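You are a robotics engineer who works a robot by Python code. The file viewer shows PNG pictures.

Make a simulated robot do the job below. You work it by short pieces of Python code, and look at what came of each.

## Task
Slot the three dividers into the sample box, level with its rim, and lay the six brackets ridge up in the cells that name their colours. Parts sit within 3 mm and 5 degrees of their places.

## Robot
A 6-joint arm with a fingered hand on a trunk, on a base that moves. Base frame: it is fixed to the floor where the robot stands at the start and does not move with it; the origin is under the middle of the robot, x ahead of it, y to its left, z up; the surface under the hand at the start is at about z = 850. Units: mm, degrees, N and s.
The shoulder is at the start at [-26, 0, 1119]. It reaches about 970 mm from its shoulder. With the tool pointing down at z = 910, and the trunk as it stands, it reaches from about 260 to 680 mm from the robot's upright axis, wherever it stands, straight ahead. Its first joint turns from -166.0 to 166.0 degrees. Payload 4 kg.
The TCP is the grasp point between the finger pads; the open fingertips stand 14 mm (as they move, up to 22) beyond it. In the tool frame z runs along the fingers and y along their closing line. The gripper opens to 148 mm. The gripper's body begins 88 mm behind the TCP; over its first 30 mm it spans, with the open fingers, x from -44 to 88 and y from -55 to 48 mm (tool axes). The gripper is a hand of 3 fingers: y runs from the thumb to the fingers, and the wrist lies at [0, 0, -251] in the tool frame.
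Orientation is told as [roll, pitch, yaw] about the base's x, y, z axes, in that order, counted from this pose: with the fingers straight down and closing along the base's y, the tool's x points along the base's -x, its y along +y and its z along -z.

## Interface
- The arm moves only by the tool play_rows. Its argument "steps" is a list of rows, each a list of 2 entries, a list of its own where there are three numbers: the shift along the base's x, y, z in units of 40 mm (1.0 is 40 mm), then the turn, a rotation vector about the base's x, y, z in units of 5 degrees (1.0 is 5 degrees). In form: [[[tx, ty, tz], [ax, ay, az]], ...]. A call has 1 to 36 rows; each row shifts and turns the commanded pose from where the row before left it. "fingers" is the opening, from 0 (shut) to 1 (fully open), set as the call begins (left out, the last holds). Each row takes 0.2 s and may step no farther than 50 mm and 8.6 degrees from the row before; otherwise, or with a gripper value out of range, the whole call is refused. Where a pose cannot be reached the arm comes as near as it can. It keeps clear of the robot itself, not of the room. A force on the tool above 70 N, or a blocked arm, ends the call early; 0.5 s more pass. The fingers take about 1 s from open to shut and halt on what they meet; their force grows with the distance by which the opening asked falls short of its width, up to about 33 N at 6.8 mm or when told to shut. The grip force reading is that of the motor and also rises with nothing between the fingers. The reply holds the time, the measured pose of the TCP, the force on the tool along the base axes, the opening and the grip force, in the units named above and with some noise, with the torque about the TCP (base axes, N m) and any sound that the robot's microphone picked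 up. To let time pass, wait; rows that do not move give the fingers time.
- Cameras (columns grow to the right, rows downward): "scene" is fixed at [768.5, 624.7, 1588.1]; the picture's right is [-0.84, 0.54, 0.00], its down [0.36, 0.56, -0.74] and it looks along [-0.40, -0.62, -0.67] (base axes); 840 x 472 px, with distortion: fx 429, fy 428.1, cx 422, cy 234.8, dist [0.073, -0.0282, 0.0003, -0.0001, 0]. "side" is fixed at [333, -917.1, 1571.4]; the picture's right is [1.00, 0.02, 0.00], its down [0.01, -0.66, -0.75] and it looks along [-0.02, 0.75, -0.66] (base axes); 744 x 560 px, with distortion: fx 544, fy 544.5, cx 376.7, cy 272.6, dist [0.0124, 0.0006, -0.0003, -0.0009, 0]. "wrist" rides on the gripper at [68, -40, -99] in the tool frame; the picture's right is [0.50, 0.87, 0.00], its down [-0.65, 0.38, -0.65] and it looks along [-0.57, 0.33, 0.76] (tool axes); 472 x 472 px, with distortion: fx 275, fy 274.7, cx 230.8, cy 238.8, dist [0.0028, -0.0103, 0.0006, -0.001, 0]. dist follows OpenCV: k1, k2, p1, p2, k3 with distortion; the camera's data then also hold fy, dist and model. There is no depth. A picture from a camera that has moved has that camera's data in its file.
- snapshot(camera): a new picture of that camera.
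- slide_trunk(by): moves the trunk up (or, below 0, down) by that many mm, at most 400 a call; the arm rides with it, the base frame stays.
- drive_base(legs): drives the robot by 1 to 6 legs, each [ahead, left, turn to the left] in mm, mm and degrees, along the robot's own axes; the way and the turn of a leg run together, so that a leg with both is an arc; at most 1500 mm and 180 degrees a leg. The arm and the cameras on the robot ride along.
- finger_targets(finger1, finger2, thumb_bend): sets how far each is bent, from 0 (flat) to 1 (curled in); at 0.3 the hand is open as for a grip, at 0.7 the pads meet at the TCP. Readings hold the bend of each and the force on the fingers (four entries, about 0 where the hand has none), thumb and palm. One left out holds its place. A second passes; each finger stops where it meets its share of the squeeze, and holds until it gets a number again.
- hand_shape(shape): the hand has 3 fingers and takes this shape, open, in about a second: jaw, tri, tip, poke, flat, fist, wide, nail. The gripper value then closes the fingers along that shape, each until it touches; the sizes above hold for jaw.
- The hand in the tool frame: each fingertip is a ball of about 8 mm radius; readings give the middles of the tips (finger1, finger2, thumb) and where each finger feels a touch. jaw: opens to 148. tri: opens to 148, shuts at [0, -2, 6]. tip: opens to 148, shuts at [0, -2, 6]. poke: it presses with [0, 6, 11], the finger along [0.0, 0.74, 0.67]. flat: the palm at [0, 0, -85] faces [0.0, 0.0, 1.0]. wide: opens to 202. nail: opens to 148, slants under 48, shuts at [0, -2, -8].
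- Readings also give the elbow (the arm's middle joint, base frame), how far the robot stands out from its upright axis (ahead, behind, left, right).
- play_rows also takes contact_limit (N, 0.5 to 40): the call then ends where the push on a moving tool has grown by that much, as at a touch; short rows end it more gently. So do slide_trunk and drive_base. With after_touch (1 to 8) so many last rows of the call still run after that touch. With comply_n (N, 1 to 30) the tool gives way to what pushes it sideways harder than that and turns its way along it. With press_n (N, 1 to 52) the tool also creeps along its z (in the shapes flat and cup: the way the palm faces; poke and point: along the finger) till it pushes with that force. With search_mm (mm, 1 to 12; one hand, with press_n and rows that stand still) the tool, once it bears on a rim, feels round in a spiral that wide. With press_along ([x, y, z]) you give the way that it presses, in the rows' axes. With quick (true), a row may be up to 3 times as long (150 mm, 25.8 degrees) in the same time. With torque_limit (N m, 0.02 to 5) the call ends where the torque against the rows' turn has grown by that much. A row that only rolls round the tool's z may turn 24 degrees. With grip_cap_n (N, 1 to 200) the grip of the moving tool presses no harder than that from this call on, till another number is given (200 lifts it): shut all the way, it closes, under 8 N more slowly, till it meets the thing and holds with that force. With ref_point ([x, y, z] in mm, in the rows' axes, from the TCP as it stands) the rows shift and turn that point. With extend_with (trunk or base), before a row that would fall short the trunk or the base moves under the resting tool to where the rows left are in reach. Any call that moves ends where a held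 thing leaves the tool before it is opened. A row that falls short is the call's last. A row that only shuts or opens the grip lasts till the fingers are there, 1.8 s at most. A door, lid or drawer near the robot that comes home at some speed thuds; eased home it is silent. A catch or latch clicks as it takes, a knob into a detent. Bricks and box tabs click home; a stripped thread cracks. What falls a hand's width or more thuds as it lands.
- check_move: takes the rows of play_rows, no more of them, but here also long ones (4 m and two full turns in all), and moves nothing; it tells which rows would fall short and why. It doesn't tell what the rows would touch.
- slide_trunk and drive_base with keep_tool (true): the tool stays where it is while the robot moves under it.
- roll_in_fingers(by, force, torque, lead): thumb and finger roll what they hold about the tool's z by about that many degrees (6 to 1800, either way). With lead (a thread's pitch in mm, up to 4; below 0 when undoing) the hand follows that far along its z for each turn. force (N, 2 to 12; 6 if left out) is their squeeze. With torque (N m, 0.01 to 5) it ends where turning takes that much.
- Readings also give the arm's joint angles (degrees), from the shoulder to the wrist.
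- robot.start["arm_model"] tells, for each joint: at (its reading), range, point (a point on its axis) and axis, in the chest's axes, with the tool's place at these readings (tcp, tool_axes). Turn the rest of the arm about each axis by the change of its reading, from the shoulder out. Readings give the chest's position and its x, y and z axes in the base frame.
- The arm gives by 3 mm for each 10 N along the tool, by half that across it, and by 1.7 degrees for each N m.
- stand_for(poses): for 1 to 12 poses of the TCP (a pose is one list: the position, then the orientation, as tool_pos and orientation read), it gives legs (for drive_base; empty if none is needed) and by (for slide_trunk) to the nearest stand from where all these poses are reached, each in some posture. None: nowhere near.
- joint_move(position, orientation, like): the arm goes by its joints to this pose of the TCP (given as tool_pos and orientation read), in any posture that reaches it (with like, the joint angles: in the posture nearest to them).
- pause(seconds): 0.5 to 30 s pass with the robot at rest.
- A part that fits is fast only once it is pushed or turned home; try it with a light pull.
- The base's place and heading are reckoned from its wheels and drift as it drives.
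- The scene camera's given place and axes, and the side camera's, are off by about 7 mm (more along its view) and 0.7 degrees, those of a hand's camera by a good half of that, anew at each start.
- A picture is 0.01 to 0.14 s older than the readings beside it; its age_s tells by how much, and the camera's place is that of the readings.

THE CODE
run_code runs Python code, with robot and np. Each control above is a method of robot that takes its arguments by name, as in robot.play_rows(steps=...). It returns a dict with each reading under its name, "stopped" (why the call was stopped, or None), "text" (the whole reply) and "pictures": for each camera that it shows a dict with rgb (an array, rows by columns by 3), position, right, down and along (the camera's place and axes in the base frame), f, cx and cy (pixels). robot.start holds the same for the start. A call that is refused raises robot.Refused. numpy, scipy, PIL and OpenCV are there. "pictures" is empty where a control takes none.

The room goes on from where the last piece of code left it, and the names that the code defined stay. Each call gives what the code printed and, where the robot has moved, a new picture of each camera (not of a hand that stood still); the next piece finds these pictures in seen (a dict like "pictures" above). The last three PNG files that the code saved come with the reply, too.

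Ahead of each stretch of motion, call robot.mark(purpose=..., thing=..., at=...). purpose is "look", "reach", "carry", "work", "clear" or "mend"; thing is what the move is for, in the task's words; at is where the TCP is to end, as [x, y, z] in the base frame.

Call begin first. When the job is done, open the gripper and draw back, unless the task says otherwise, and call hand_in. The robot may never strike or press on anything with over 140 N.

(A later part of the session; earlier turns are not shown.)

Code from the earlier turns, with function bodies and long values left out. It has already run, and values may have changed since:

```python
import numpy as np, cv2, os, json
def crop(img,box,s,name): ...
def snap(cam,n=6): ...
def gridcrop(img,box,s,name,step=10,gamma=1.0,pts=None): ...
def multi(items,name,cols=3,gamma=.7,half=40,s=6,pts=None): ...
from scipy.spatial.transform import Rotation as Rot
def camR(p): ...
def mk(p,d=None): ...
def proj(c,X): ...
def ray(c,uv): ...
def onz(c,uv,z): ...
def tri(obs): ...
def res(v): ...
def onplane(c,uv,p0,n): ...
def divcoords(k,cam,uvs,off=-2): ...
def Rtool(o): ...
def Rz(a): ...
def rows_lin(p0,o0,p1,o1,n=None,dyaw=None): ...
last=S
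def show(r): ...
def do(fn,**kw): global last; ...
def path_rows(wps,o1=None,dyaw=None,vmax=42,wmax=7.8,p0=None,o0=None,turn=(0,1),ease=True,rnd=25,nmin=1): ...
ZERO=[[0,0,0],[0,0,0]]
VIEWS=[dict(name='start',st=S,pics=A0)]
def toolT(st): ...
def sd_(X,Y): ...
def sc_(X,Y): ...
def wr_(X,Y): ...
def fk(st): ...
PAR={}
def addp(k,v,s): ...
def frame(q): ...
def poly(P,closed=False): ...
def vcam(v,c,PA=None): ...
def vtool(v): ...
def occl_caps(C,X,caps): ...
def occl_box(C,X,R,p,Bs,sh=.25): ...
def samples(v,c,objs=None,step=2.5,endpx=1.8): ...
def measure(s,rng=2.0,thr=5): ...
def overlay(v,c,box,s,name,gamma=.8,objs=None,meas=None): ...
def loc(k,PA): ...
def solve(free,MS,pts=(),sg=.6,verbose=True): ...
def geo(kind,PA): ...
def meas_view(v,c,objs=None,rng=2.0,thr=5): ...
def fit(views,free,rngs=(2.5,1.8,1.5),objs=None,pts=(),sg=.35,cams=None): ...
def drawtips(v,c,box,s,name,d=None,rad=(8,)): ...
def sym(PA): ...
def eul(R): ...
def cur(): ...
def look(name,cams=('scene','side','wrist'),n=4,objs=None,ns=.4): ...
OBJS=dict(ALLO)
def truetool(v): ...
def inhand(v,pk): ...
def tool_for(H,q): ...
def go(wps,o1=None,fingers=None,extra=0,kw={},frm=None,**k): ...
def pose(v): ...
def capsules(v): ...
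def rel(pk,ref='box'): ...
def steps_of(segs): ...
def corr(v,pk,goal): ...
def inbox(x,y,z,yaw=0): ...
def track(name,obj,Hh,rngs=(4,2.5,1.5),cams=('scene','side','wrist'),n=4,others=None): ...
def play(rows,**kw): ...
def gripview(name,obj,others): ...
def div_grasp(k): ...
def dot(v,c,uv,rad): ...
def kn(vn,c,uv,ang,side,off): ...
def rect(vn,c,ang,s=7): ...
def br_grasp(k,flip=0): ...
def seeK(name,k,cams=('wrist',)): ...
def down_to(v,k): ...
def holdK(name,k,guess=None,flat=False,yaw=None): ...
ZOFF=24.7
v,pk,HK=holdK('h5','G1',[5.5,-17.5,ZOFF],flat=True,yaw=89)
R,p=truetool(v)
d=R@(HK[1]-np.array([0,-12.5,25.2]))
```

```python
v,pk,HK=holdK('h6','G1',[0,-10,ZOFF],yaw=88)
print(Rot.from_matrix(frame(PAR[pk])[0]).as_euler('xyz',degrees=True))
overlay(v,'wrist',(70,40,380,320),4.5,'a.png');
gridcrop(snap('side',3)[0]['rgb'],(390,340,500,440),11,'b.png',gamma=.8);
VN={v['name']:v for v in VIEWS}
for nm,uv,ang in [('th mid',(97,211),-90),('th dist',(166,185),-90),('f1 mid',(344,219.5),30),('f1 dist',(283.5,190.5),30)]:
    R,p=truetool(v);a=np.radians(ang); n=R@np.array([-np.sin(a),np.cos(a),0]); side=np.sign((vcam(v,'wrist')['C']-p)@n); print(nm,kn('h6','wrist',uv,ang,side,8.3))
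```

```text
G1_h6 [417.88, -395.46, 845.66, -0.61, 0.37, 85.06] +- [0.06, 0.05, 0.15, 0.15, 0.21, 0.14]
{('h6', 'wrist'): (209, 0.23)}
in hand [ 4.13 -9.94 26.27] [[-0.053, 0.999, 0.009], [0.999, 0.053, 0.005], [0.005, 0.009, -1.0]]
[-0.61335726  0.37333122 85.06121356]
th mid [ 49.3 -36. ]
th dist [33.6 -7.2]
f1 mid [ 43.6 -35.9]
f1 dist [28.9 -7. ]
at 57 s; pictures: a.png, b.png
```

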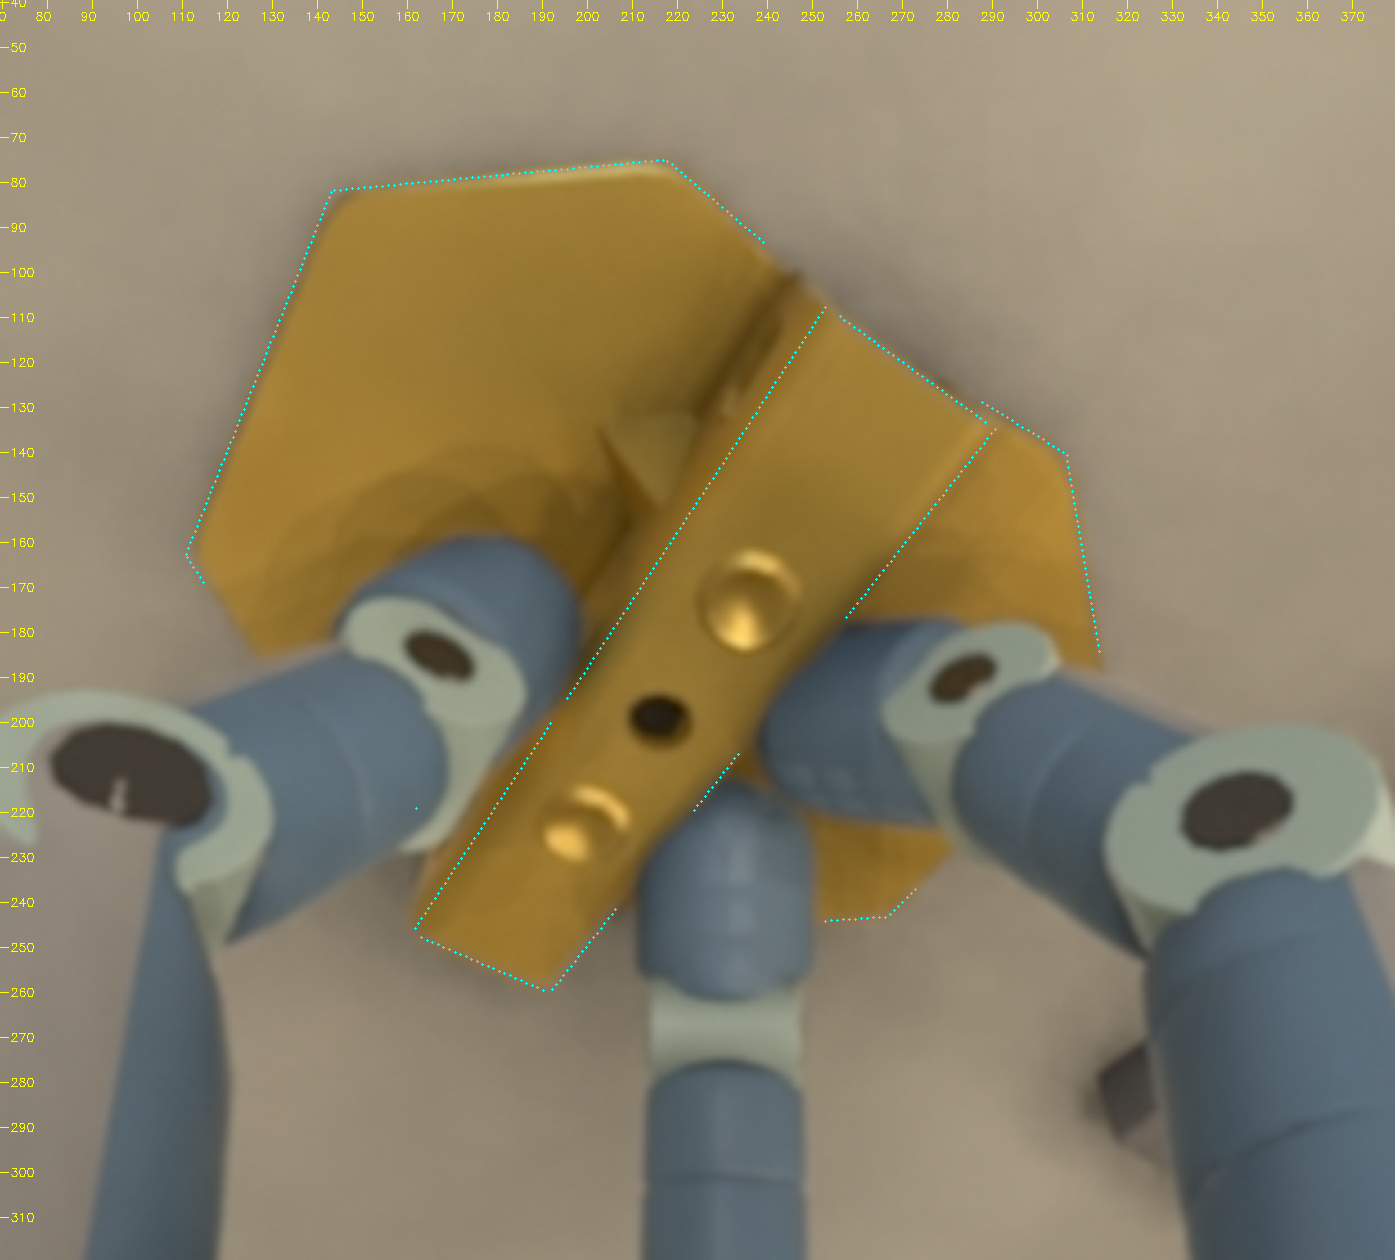

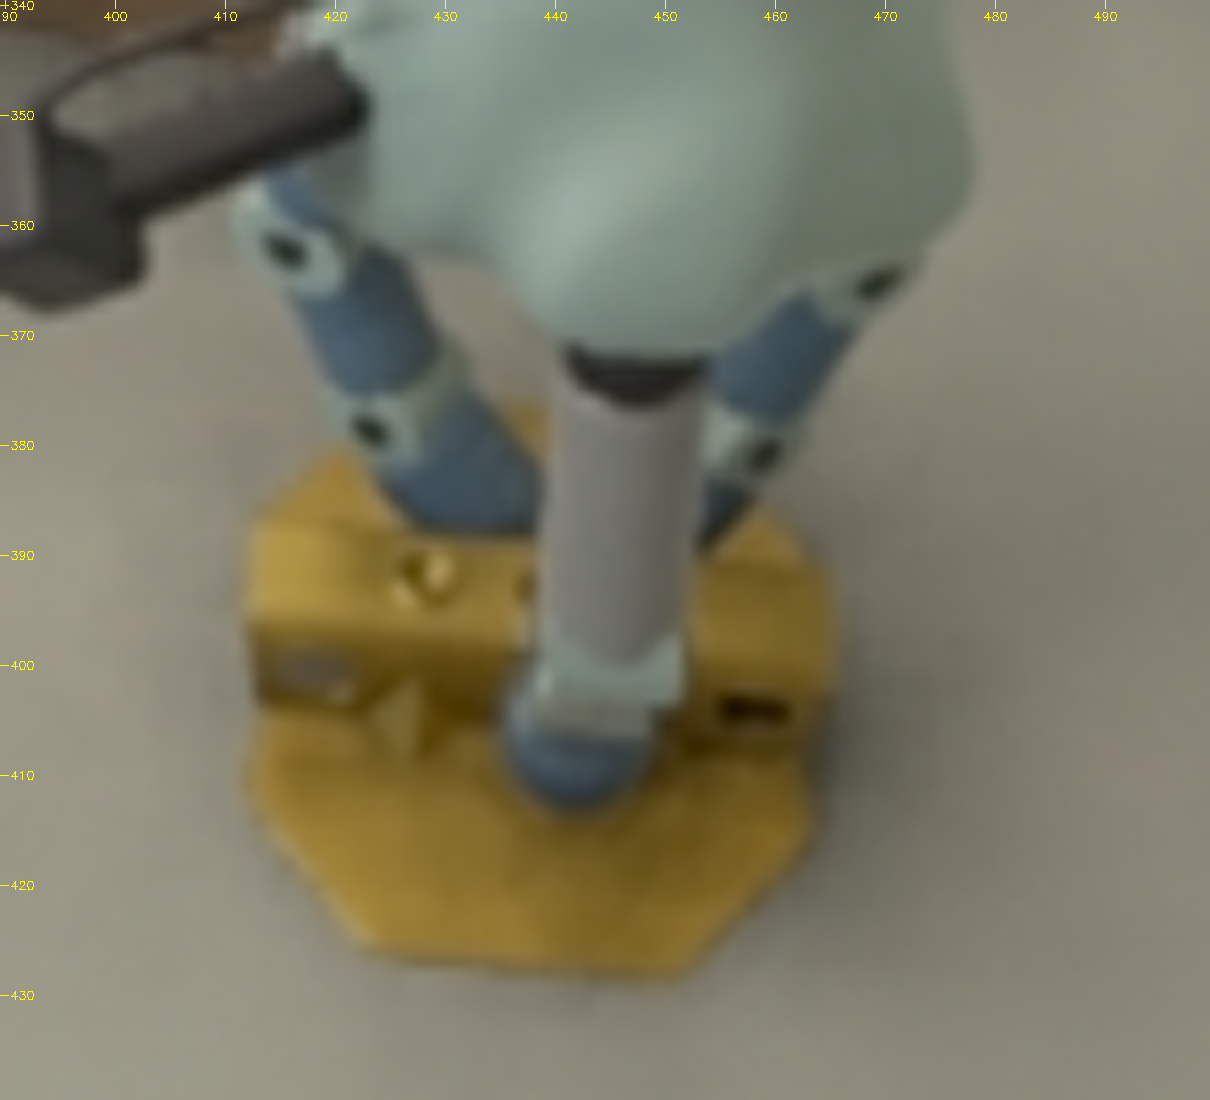

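```python
CX,CY=54.05,94.15
def cellq(ix,iy,z): return inbox(ix*CX,iy*CY,z)
ZF=846.8+4-PAR['box'][2]   # plate outline on the box floor, from the rim
p0,o0=pose(v); p0=(p0+np.array(last['tool_pos']))/2
Hflat=(Rot.from_euler('z',np.degrees(np.arctan2(HK[0][1,1],HK[0][0,1]))).as_matrix()@np.array([[0,1,0],[1,0,0],[0,0,-1.]]),HK[1])
pt,ot=tool_for(Hflat,cellq(1,1,9)); print(pt,ot)
robot.mark(purpose='carry',thing='gold bracket',at=(pt+[0,0,ZF-9]).tolist())
rows=path_rows([p0+[0,0,88],pt+[0,0,26],pt],ot,p0=p0,o0=o0,turn=(.12,.9),vmax=38,rnd=24)
r=play(rows+[ZERO])
v,pk,HK2=track('g1a','G1',HK,rngs=(8,5,2.5,1.5))
overlay(v,'wrist',(0,0,472,420),3,'a.png');overlay(v,'side',(370,180,480,300),9,'b.png');
```

```text
[414.11087903 -39.5032554  933.5767112 ] [ 0.          0.         75.00191116]
{'stopped': None, 'time_s': 60.2, 'tool_pos': [414.1, -37.3, 933.4], 'orientation': [0.2, -0.1, 74.9], 'contact_force': [0.5, -0.1, -1.0], 'ft_torque': [0.03, 0.0, -0.02], 'grip_width': 19.4, 'finger_force': 7.5, 'bend': [0.68, 0.7, 0.66], 'finger forces': [2.4, 5.1, 0.0, 0.0, 7.4, 0.0], 'fingertips': [[10.8, 5.0, 5.2], [-8.5, 3.3, 4.7], [0.1, -26.1, 11.9]], 'touch': [[10.5, -1.4, 5.9], [-9.0, -2.4, 8.3], [-0.2, -22.3, 11.2]], 'joint angles': [5.1, 19.0, 0.0, 115.8, 1.4, 37.6, -171.1], "joints allow a turn about the tool's z of": [340.0, 0.0], 'robot x, y, heading': [-0.8, -1.6, -0.1], 'chest position': [-56.3, 1.0, 1124.2]}
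now [414.16 -36.81 932.4 ] [ 2.400e-01 -3.000e-02  7.496e+01] rows 16
n_g1a [-0.62, 1.21, -0.23, -0.05, -0.09, 0.07] +- [0.09, 0.09, 0.05, 0.02, 0.03, 0.03]
{('g1a', 'wrist'): (878, 0.13)}
n_g1a [-0.62, 1.14, -0.21, -0.04, -0.09, 0.06] +- [0.09, 0.09, 0.05, 0.02, 0.03, 0.03]
G1_g1a [422.78, -41.73, 906.26, -3.23, -6.95, 161.16] +- [0.05, 0.05, 0.11, 0.13, 0.16, 0.1]
{('g1a', 'scene'): (578, 0.15), ('g1a', 'side'): (937, 0.21), ('g1a', 'wrist'): (1071, 0.15)}
rel (array([53.59, 98.46,  7.95]), array([ -3.24,  -6.95, 169.11]))
in hand [ 3.32 -9.67 26.96] [-6.79 -3.15  1.03]
at 60 s; pictures: scene, wrist, side, a.png, b.png
```

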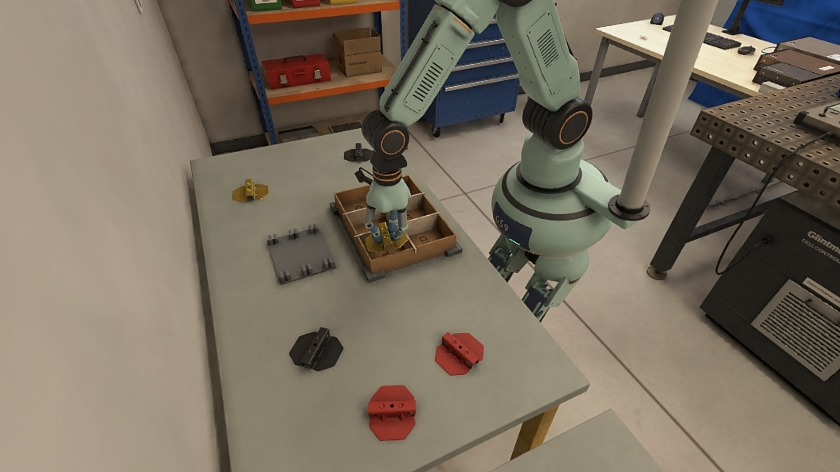

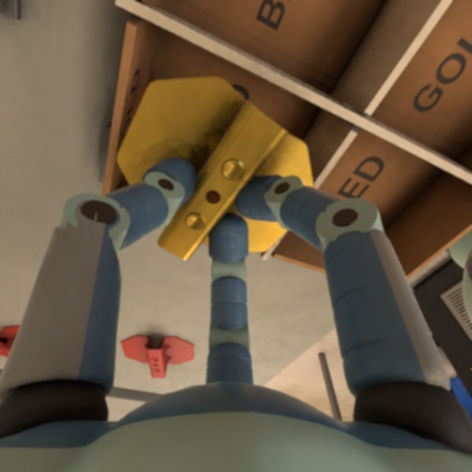

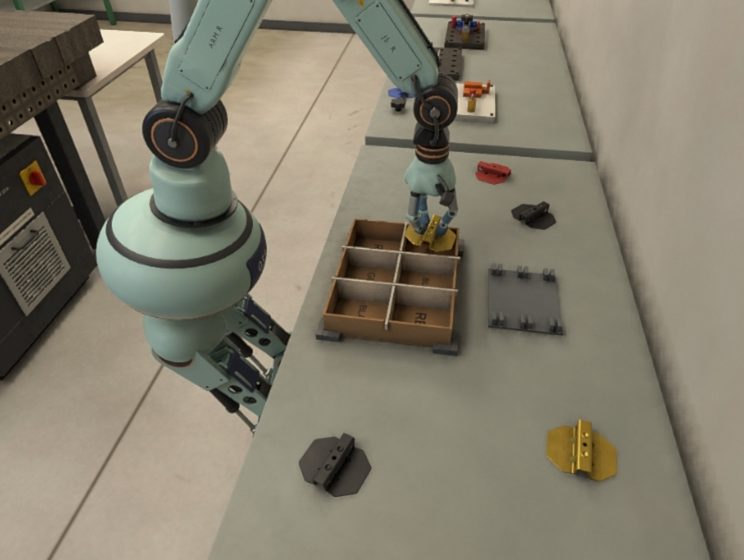

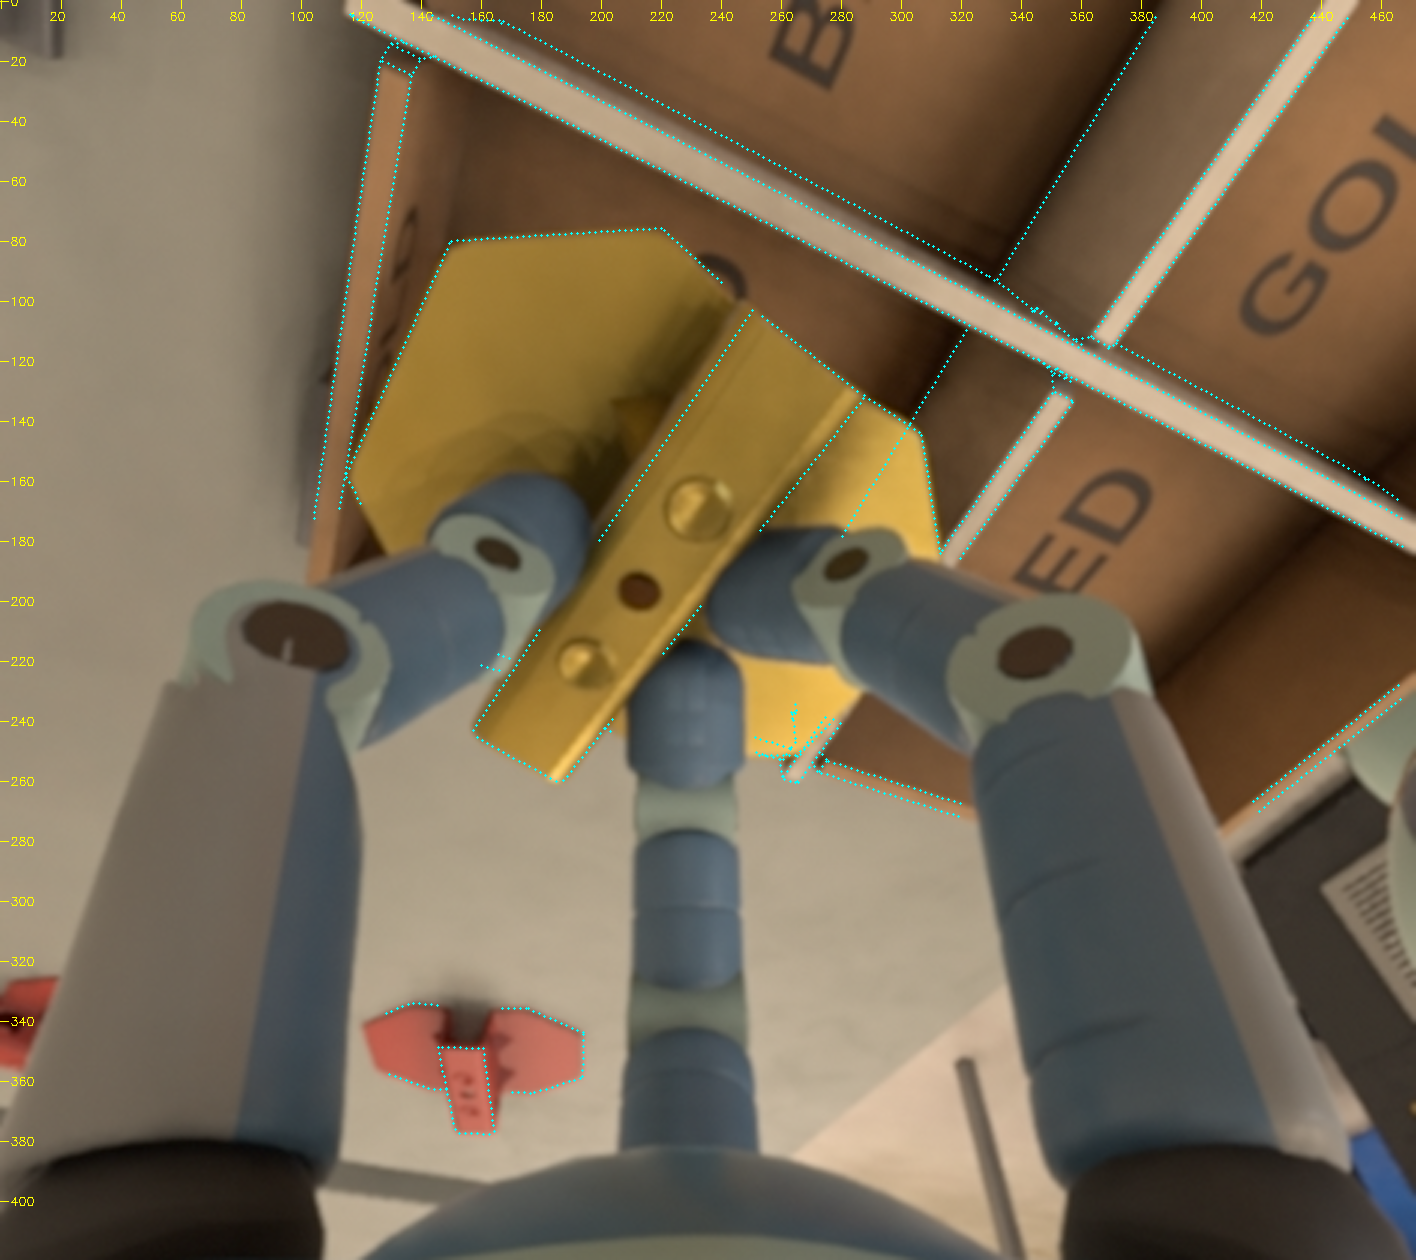

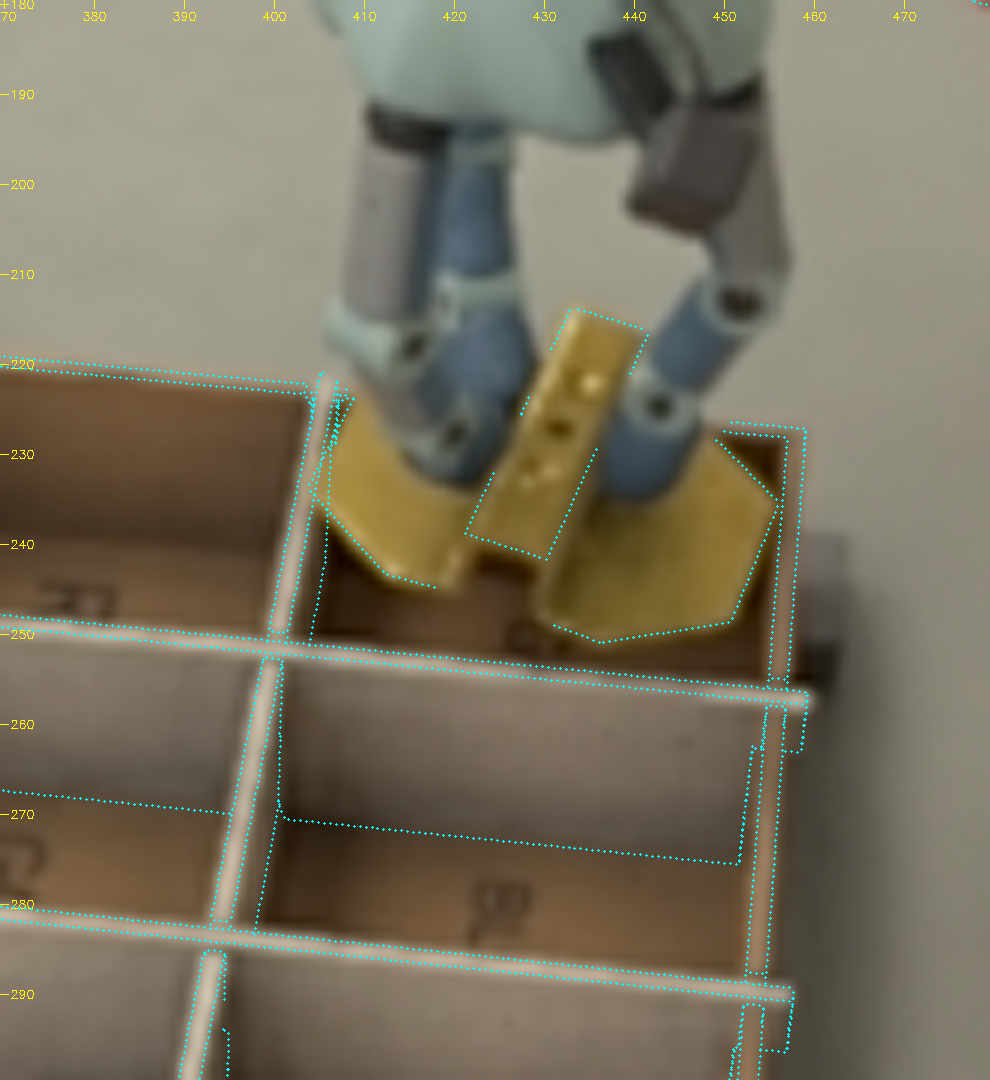

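```python
def flatH(Hh,pos=None):
    a=np.degrees(np.arctan2(Hh[0][1,1],Hh[0][0,1]))
    return (Rz(a)@np.array([[0,1,0],[1,0,0],[0,0,-1.]]),Hh[1] if pos is None else np.array(pos))
Hf=flatH(HK2,(HK[1]+HK2[1])/2)
p0,o0=pose(v); pt,ot=tool_for(Hf,cellq(1,1,12)); print(p0,o0,pt,ot)
dy=ot[2]-o0[2]; d=pt-p0; print(dy,d)
robot.mark(purpose='mend',thing='gold bracket',at=pt.tolist())
mid=dy+8+16
rows=steps_of([([0,0,12],[-.2,0,-8],1),([0,0,0],[0,0,mid*.08],1),([0,0,0],[0,0,mid*.84],6),([0,0,0],[0,0,mid*.08],1),([d[0],d[1],d[2]-12],[0,0,-16],2)])
print(robot.check_move(steps=rows)['text'][:200])
r=play(rows+[ZERO])
v,pk,HK3=track('g1b','G1',HK2,rngs=(8,5,2.5,1.5))
overlay(v,'wrist',(0,0,472,420),3,'a.png');
```

```text
[414.40811059 -36.059023   933.25770862] [2.47144047e-01 1.95165020e-02 7.50646703e+01] [432.18144883 -50.40990693 936.92452791] [  0.           0.         -93.66326718]
-168.7279375232748 [ 17.77333824 -14.35088393   3.66681928]
every row is in reach
fingertips at the last pose, as now bent (base frame): [[438.0, -42.0, 932.0], [435.0, -61.0, 932.0], [405.0, -51.0, 925.0]]
{'stopped': None, 'time_s': 62.9, 'tool_pos': [431.6, -51.5, 937.4], 'orientation': [-0.1, 0.1, -93.4], 'contact_force': [0.3, -0.5, -1.2], 'ft_torque': [-0.02, -0.01, -0.03], 'grip_width': 19.3, 'finger_force': 7.1, 'bend': [0.68, 0.7, 0.66], 'finger forces': [2.4, 5.0, 0.0, 0.0, 7.4, 0.0], 'fingertips': [[10.8, 5.0, 5.2], [-8.5, 3.3, 4.7], [0.1, -26.1, 11.9]], 'touch': [[11.1, -1.1, 6.2], [-8.6, -1.9, 8.1], [-0.2, -21.7, 11.5]], 'joint angles': [6.7, 20.6, 0.0, 112.1, 1.7, 39.5, -4.5], "joints allow a turn about the tool's z of": [170.0, -160.0], 'robot x, y, heading': [-0.8, -1.6, -0.1], 'chest position': [-56.4, 1.0, 1124.2]}
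now [432.   -50.85 936.51] [ 2.000e-02  1.800e-01 -9.343e+01] rows 12
n_g1b [-0.34, -0.35, 0.12, 0.09, 0.11, 0.05] +- [0.13, 0.16, 0.07, 0.05, 0.04, 0.03]
{('g1b', 'wrist'): (698, 0.15)}
n_g1b [-0.35, -0.29, 0.12, 0.08, 0.11, 0.04] +- [0.13, 0.16, 0.07, 0.05, 0.04, 0.03]
G1_g1b [422.15, -47.22, 909.63, -3.46, -6.02, -7.29] +- [0.05, 0.06, 0.12, 0.13, 0.13, 0.09]
{('g1b', 'scene'): (575, 0.15), ('g1b', 'side'): (940, 0.22), ('g1b', 'wrist'): (922, 0.17)}
rel (array([53.72, 92.94, 11.33]), array([-3.46, -6.02,  0.65]))
in hand [ 3.29 -9.52 26.7 ] [ 0.66 -0.2  -0.05]
at 63 s; pictures: scene, wrist, side, a.png
```

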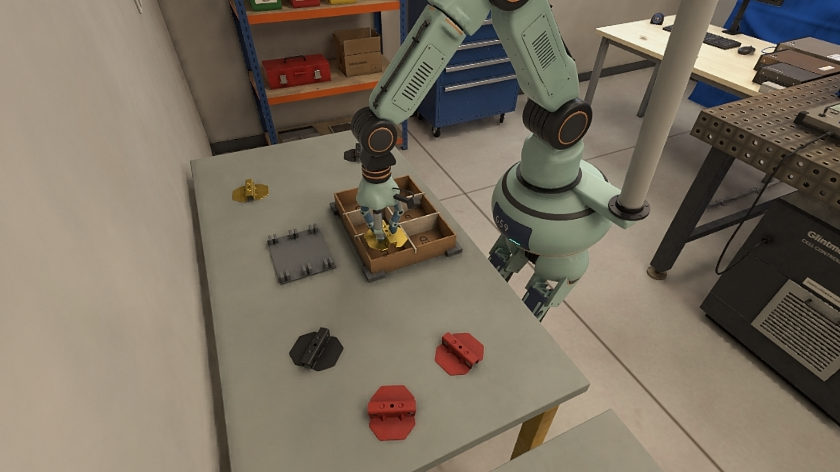

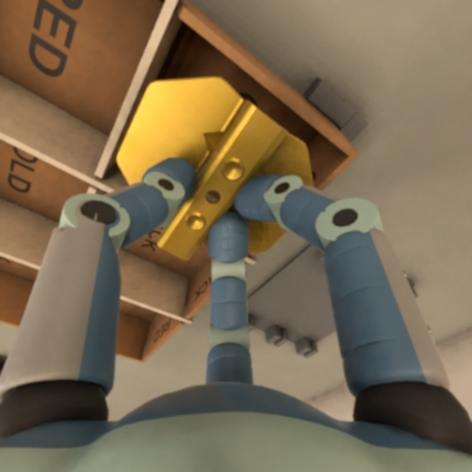

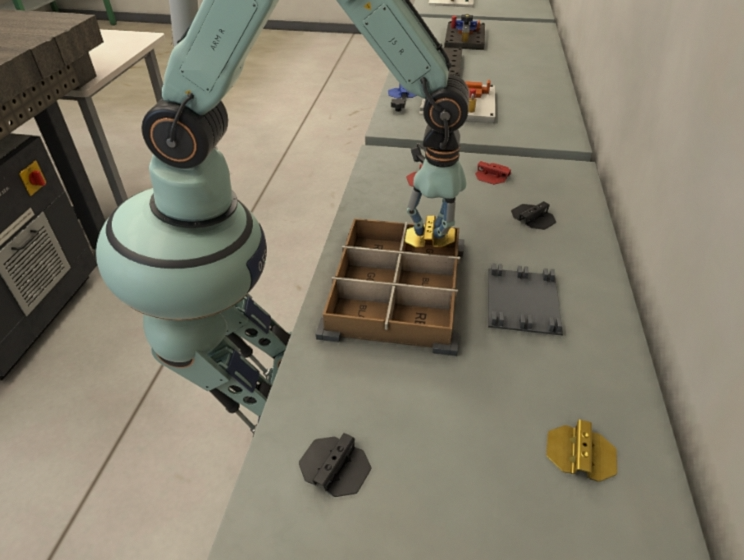

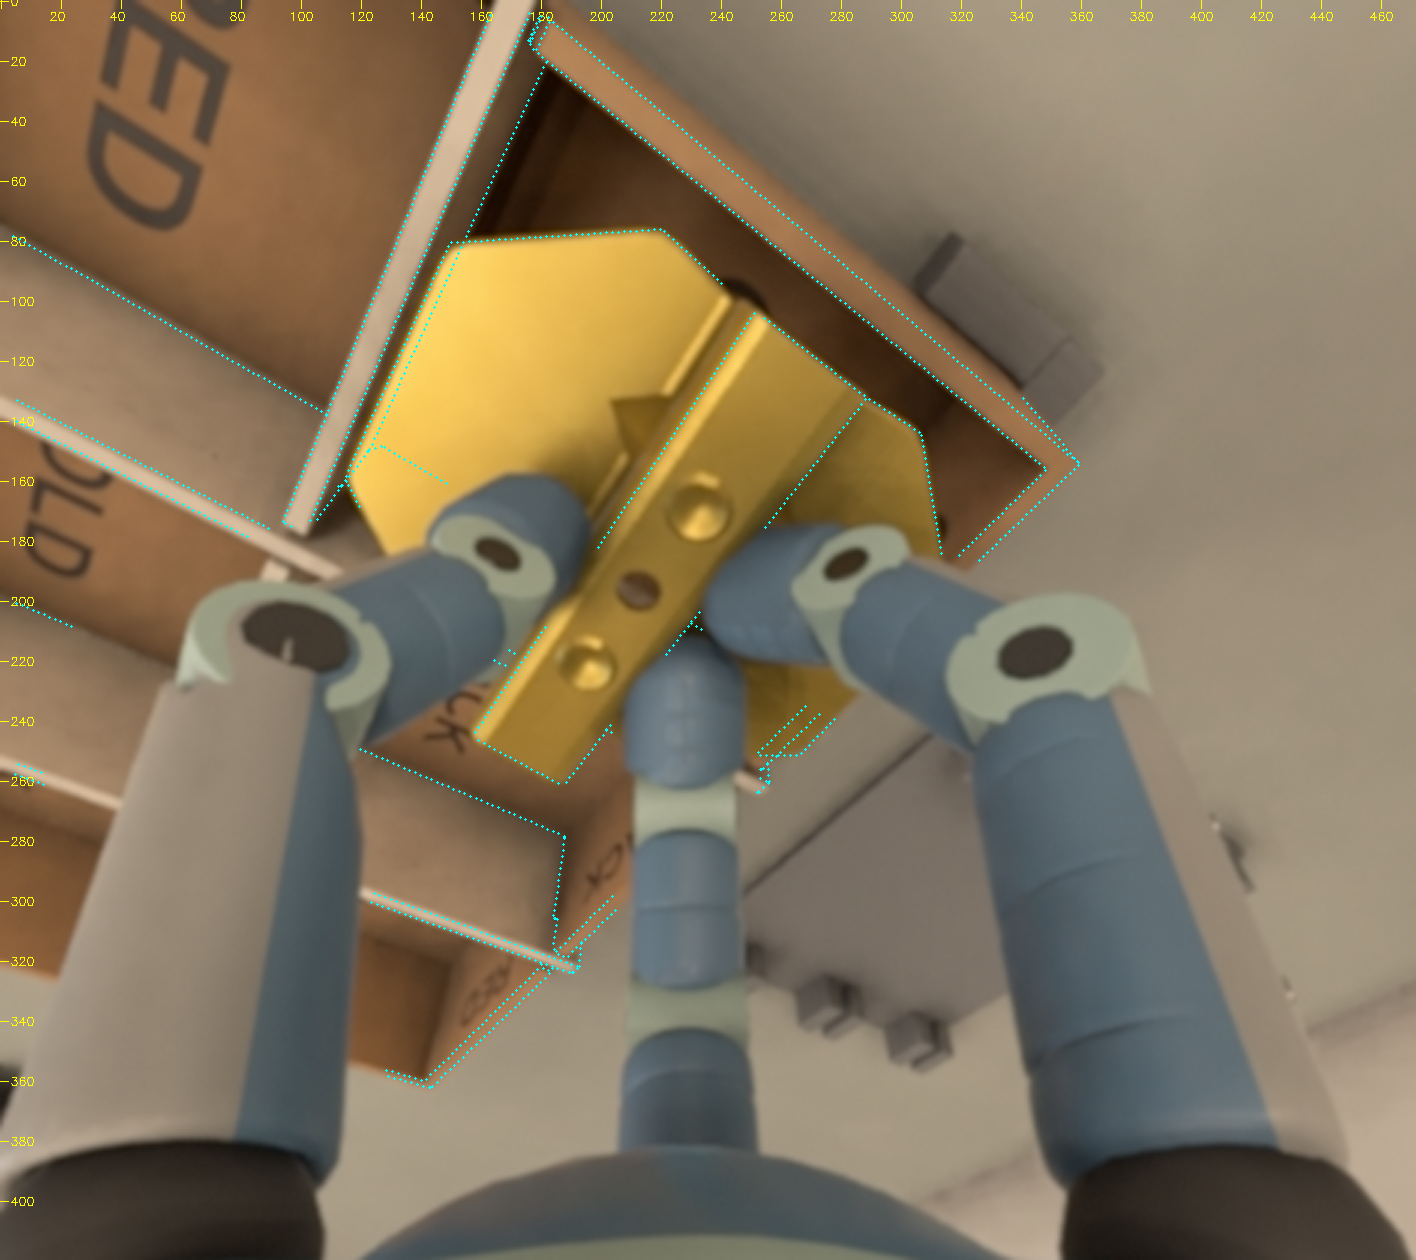

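```python
def lower(pk,ix,iy,extra=0.5,lim=3,dx=0,dy=0):
    t,e=rel(pk); d=Rz(PAR['box'][5])@np.array([ix*CX+dx-t[0],iy*CY+dy-t[1],ZF-extra-t[2]]); a=-((e[2]+90)%180-90); print('lower',d.round(2),a)
    n=int(np.ceil((-d[2]-3)/5))
    return play(steps_of([([d[0],d[1],-3],[0,0,a],1),([0,0,d[2]+3],[0,0,0],n)]),contact_limit=lim)
robot.mark(purpose='carry',thing='gold bracket',at=[432.,-49.7,877.5])
r=lower(pk,1,1)
v,pk,HK4=track('g1c','G1',flatH(HK3),rngs=(8,5,2.5,1.5))
overlay(v,'wrist',(0,0,472,420),3,'a.png');gridcrop(v['pics']['scene']['rgb'],(345,190,425,275),12,'b.png',gamma=.7);
```

```text
lower [  0.49   1.15 -59.34] -0.6500000000000057
{'stopped': None, 'time_s': 66.0, 'tool_pos': [432.6, -53.0, 879.7], 'orientation': [-0.1, 0.1, -94.3], 'contact_force': [0.3, 0.3, -0.8], 'ft_torque': [-0.01, 0.06, 0.0], 'grip_width': 20.2, 'finger_force': 5.5, 'bend': [0.68, 0.69, 0.66], 'finger forces': [2.2, 3.2, 0.0, 0.0, 5.3, 0.0], 'fingertips': [[10.2, 5.9, 5.7], [-9.4, 5.6, 6.8], [0.1, -26.1, 11.9]], 'touch': [[11.1, 0.0, 6.5], [-8.9, -2.1, 7.4], [0.0, -21.4, 11.6]], 'joint angles': [6.7, 27.4, 0.0, 112.9, 2.0, 31.9, -4.0], "joints allow a turn about the tool's z of": [170.0, -170.0], 'robot x, y, heading': [-0.8, -1.6, -0.1], 'chest position': [-56.3, 1.0, 1124.3]}
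now [432.38 -51.93 878.02] [-8.000e-02  2.800e-01 -9.438e+01] rows 13
n_g1c [-0.29, -0.52, -0.4, -0.04, -0.1, 0.02] +- [0.1, 0.15, 0.06, 0.06, 0.05, 0.04]
{('g1c', 'wrist'): (685, 0.37)}
n_g1c [-0.32, -0.53, -0.3, -0.08, -0.09, 0.01] +- [0.09, 0.15, 0.07, 0.06, 0.05, 0.04]
G1_g1c [421.53, -46.36, 852.06, 0.81, -0.76, -8.88] +- [0.06, 0.09, 0.15, 0.14, 0.15, 0.11]
{('g1c', 'scene'): (521, 0.15), ('g1c', 'side'): (896, 0.22), ('g1c', 'wrist'): (862, 0.26)}
rel (array([ 53.  ,  93.7 , -46.24]), array([ 0.81, -0.76, -0.93]))
in hand [  3.99 -10.72  25.77] [-0.89  0.37  0.36]
at 66 s; pictures: scene, wrist, side, a.png, b.png
```

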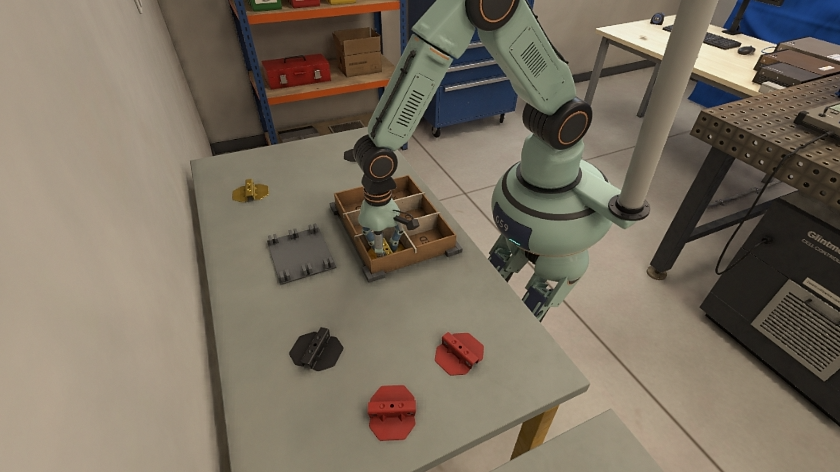

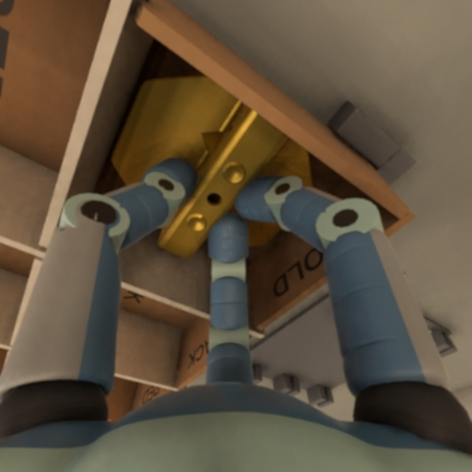

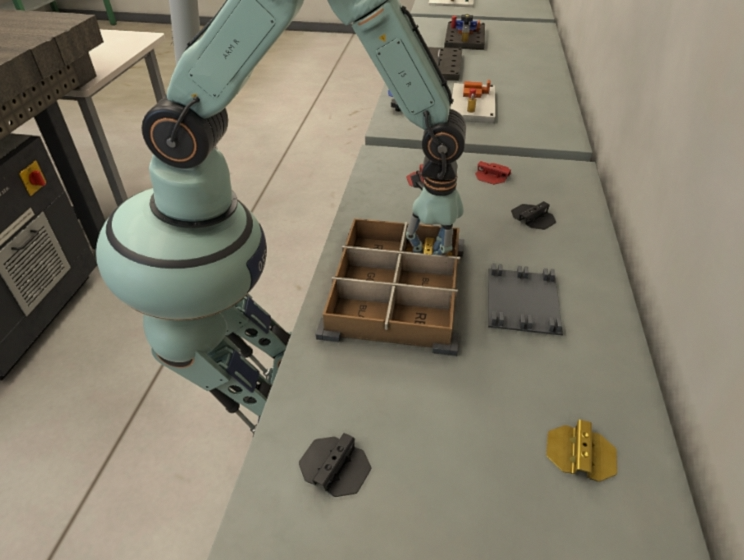

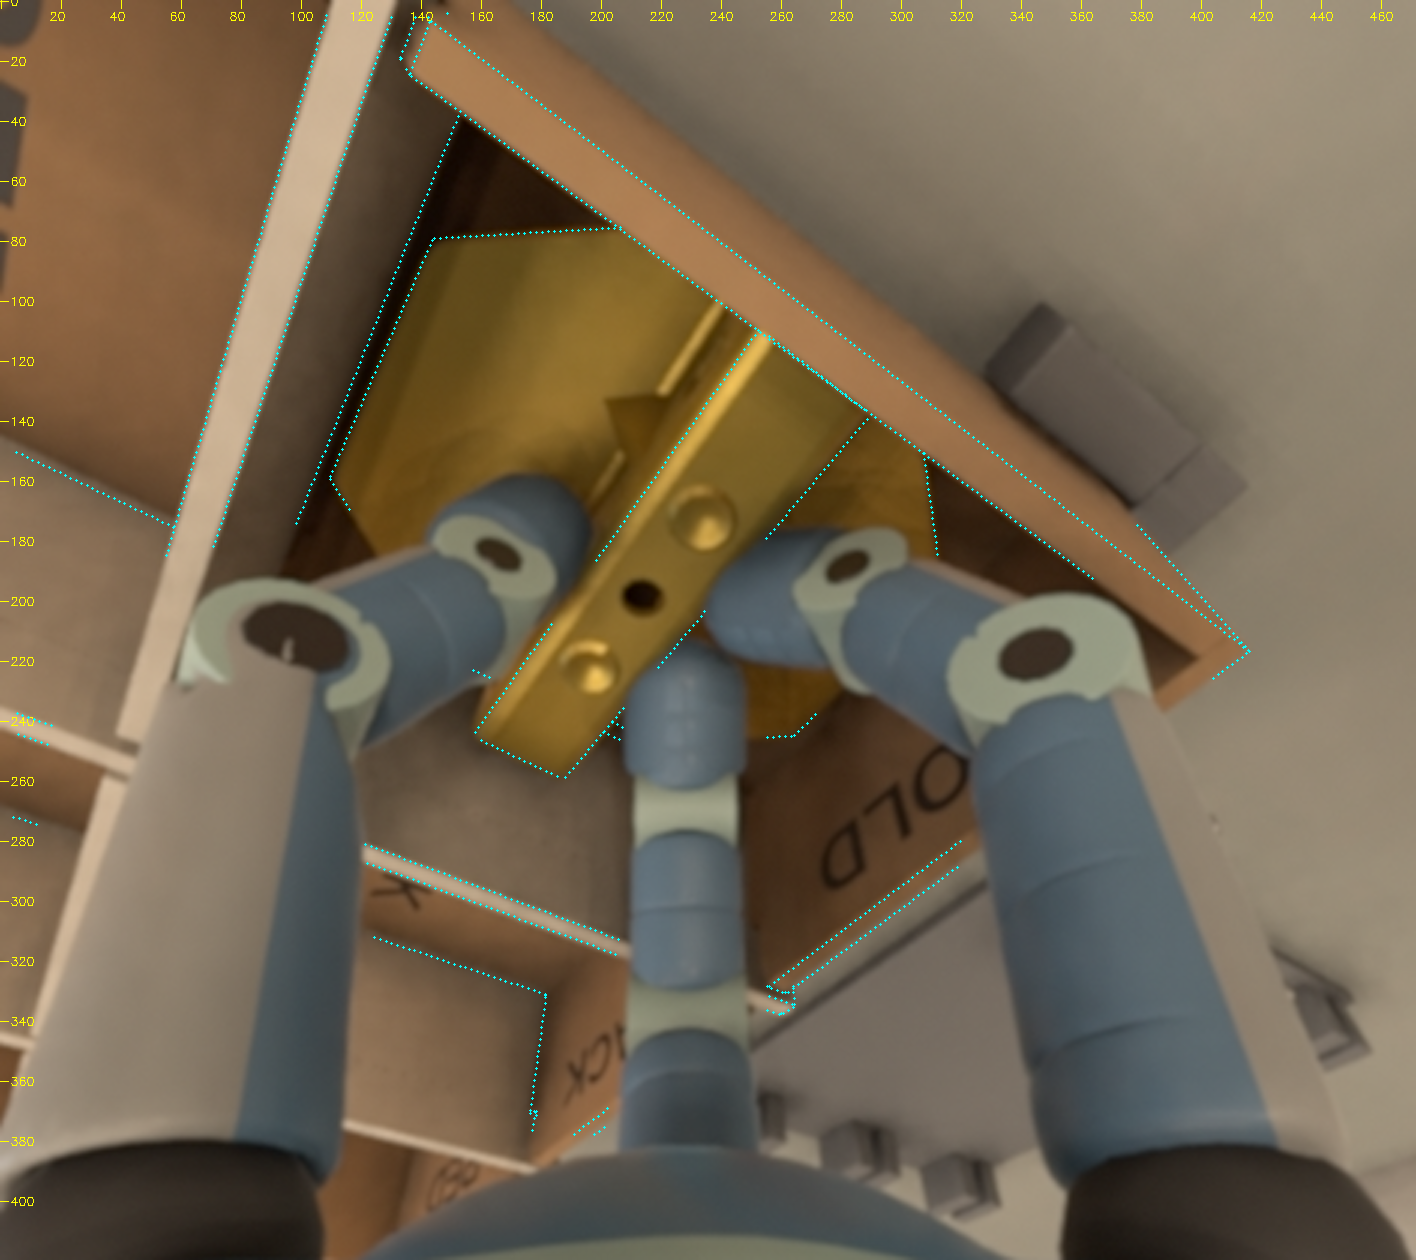

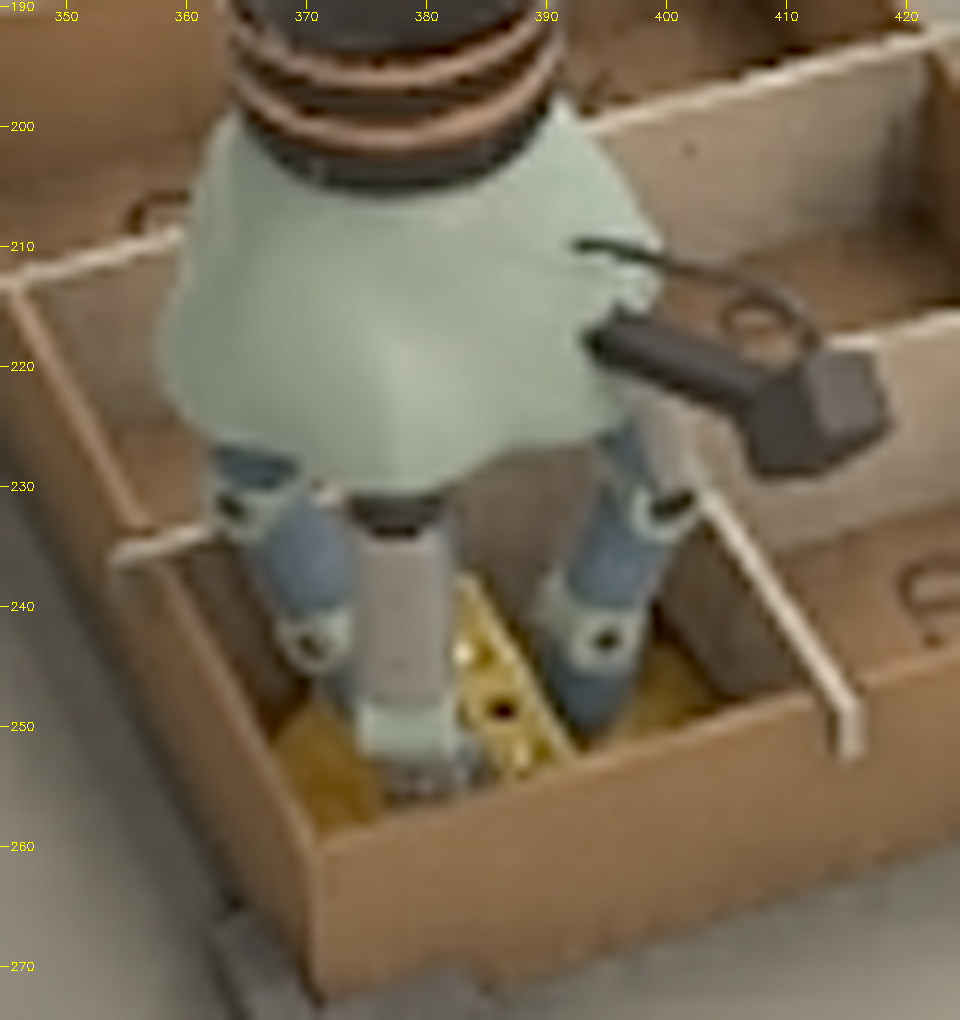

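```python
p0,o0=pose(v); R,_=truetool(v)
robot.mark(purpose='clear',thing='gold bracket',at=(p0+[0,0,45]).tolist())
r=do(robot.finger_targets,thumb_bend=.585)
```

```text
{'stopped': None, 'time_s': 67.3, 'tool_pos': [432.4, -53.0, 879.4], 'orientation': [0.0, 0.0, -94.3], 'contact_force': [-0.1, -0.2, 0.1], 'mean force': [0.36, -0.21, -0.19], 'ft_torque': [-0.01, 0.0, -0.03], 'grip_width': 29.8, 'finger_force': 0.0, 'bend': [0.68, 0.68, 0.57], 'finger forces': [0.0, 0.0, 0.0, 0.0, 0.1, 0.0], 'fingertips': [[10.0, 4.6, 5.2], [-8.7, 7.5, 6.9], [1.1, -38.3, 9.1]], 'joint angles': [6.6, 27.4, 0.0, 113.1, 2.0, 31.7, -4.0], 'robot x, y, heading': [-0.8, -1.6, -0.1], 'chest position': [-56.3, 1.0, 1124.3]}
at 67 s; pictures: scene, wrist, side
```

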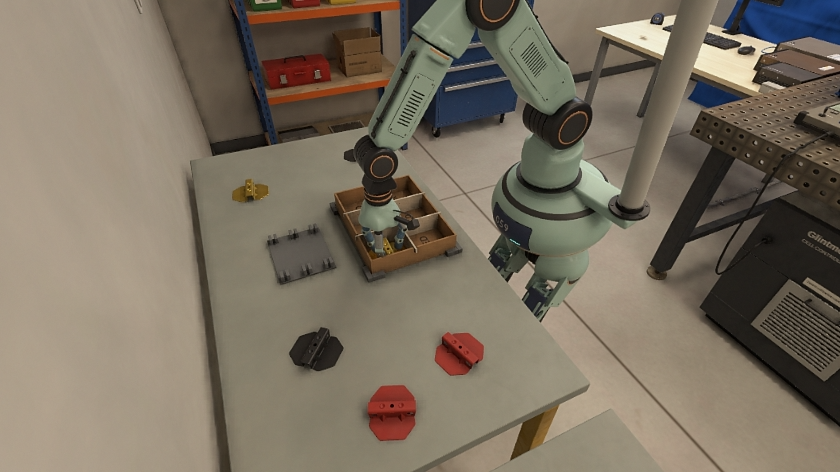

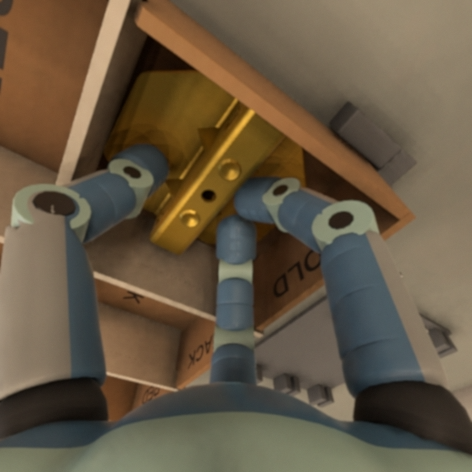

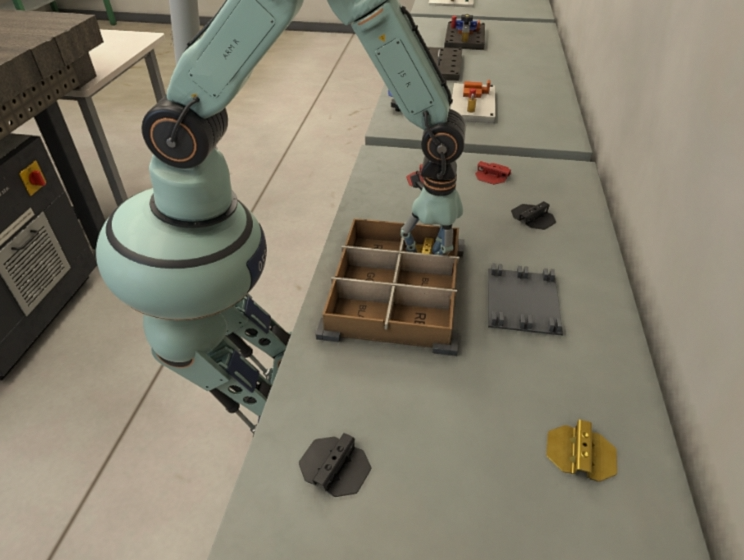

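```python
def placed(name,k,q0=None,cams=('wrist',),rngs=(8,5,2.5,1.5)):
    pk=k+'_'+name; q=(PAR[OBJS[k]] if q0 is None else q0).copy(); q[3:5]=0; addp(pk,q,[5,5,1.5,1,1,4]); OBJS[k]=pk
    v=look(name,cams,ns=.6); fit([v],['n_'+name],rngs=(5,3,1.5),objs=['box','L','M','N'],cams=['wrist'])
    fit([v],[pk],rngs=rngs,objs=[k]); print('in box',rel(pk),'in hand',inhand(v,pk)[1].round(2)); return v,pk
q=PAR[OBJS['G1']].copy(); q[0]-=2.5
v,pk=placed('g1d','G1',q)
overlay(v,'wrist',(0,0,472,420),3,'a.png');
```

```text
n_g1d [0.31, 0.04, -0.49, 0.05, 0.0, 0.03] +- [0.1, 0.13, 0.05, 0.05, 0.04, 0.04]
{('g1d', 'wrist'): (641, 0.2)}
G1_g1d [418.37, -46.27, 851.14, 0.36, 0.76, -11.54] +- [0.04, 0.05, 0.15, 0.14, 0.18, 0.1]
{('g1d', 'wrist'): (201, 0.22)}
in box (array([ 49.85,  93.36, -47.16]), array([ 0.37,  0.76, -3.6 ])) in hand [  4.05 -14.14  26.53]
at 67 s; pictures: a.png
```

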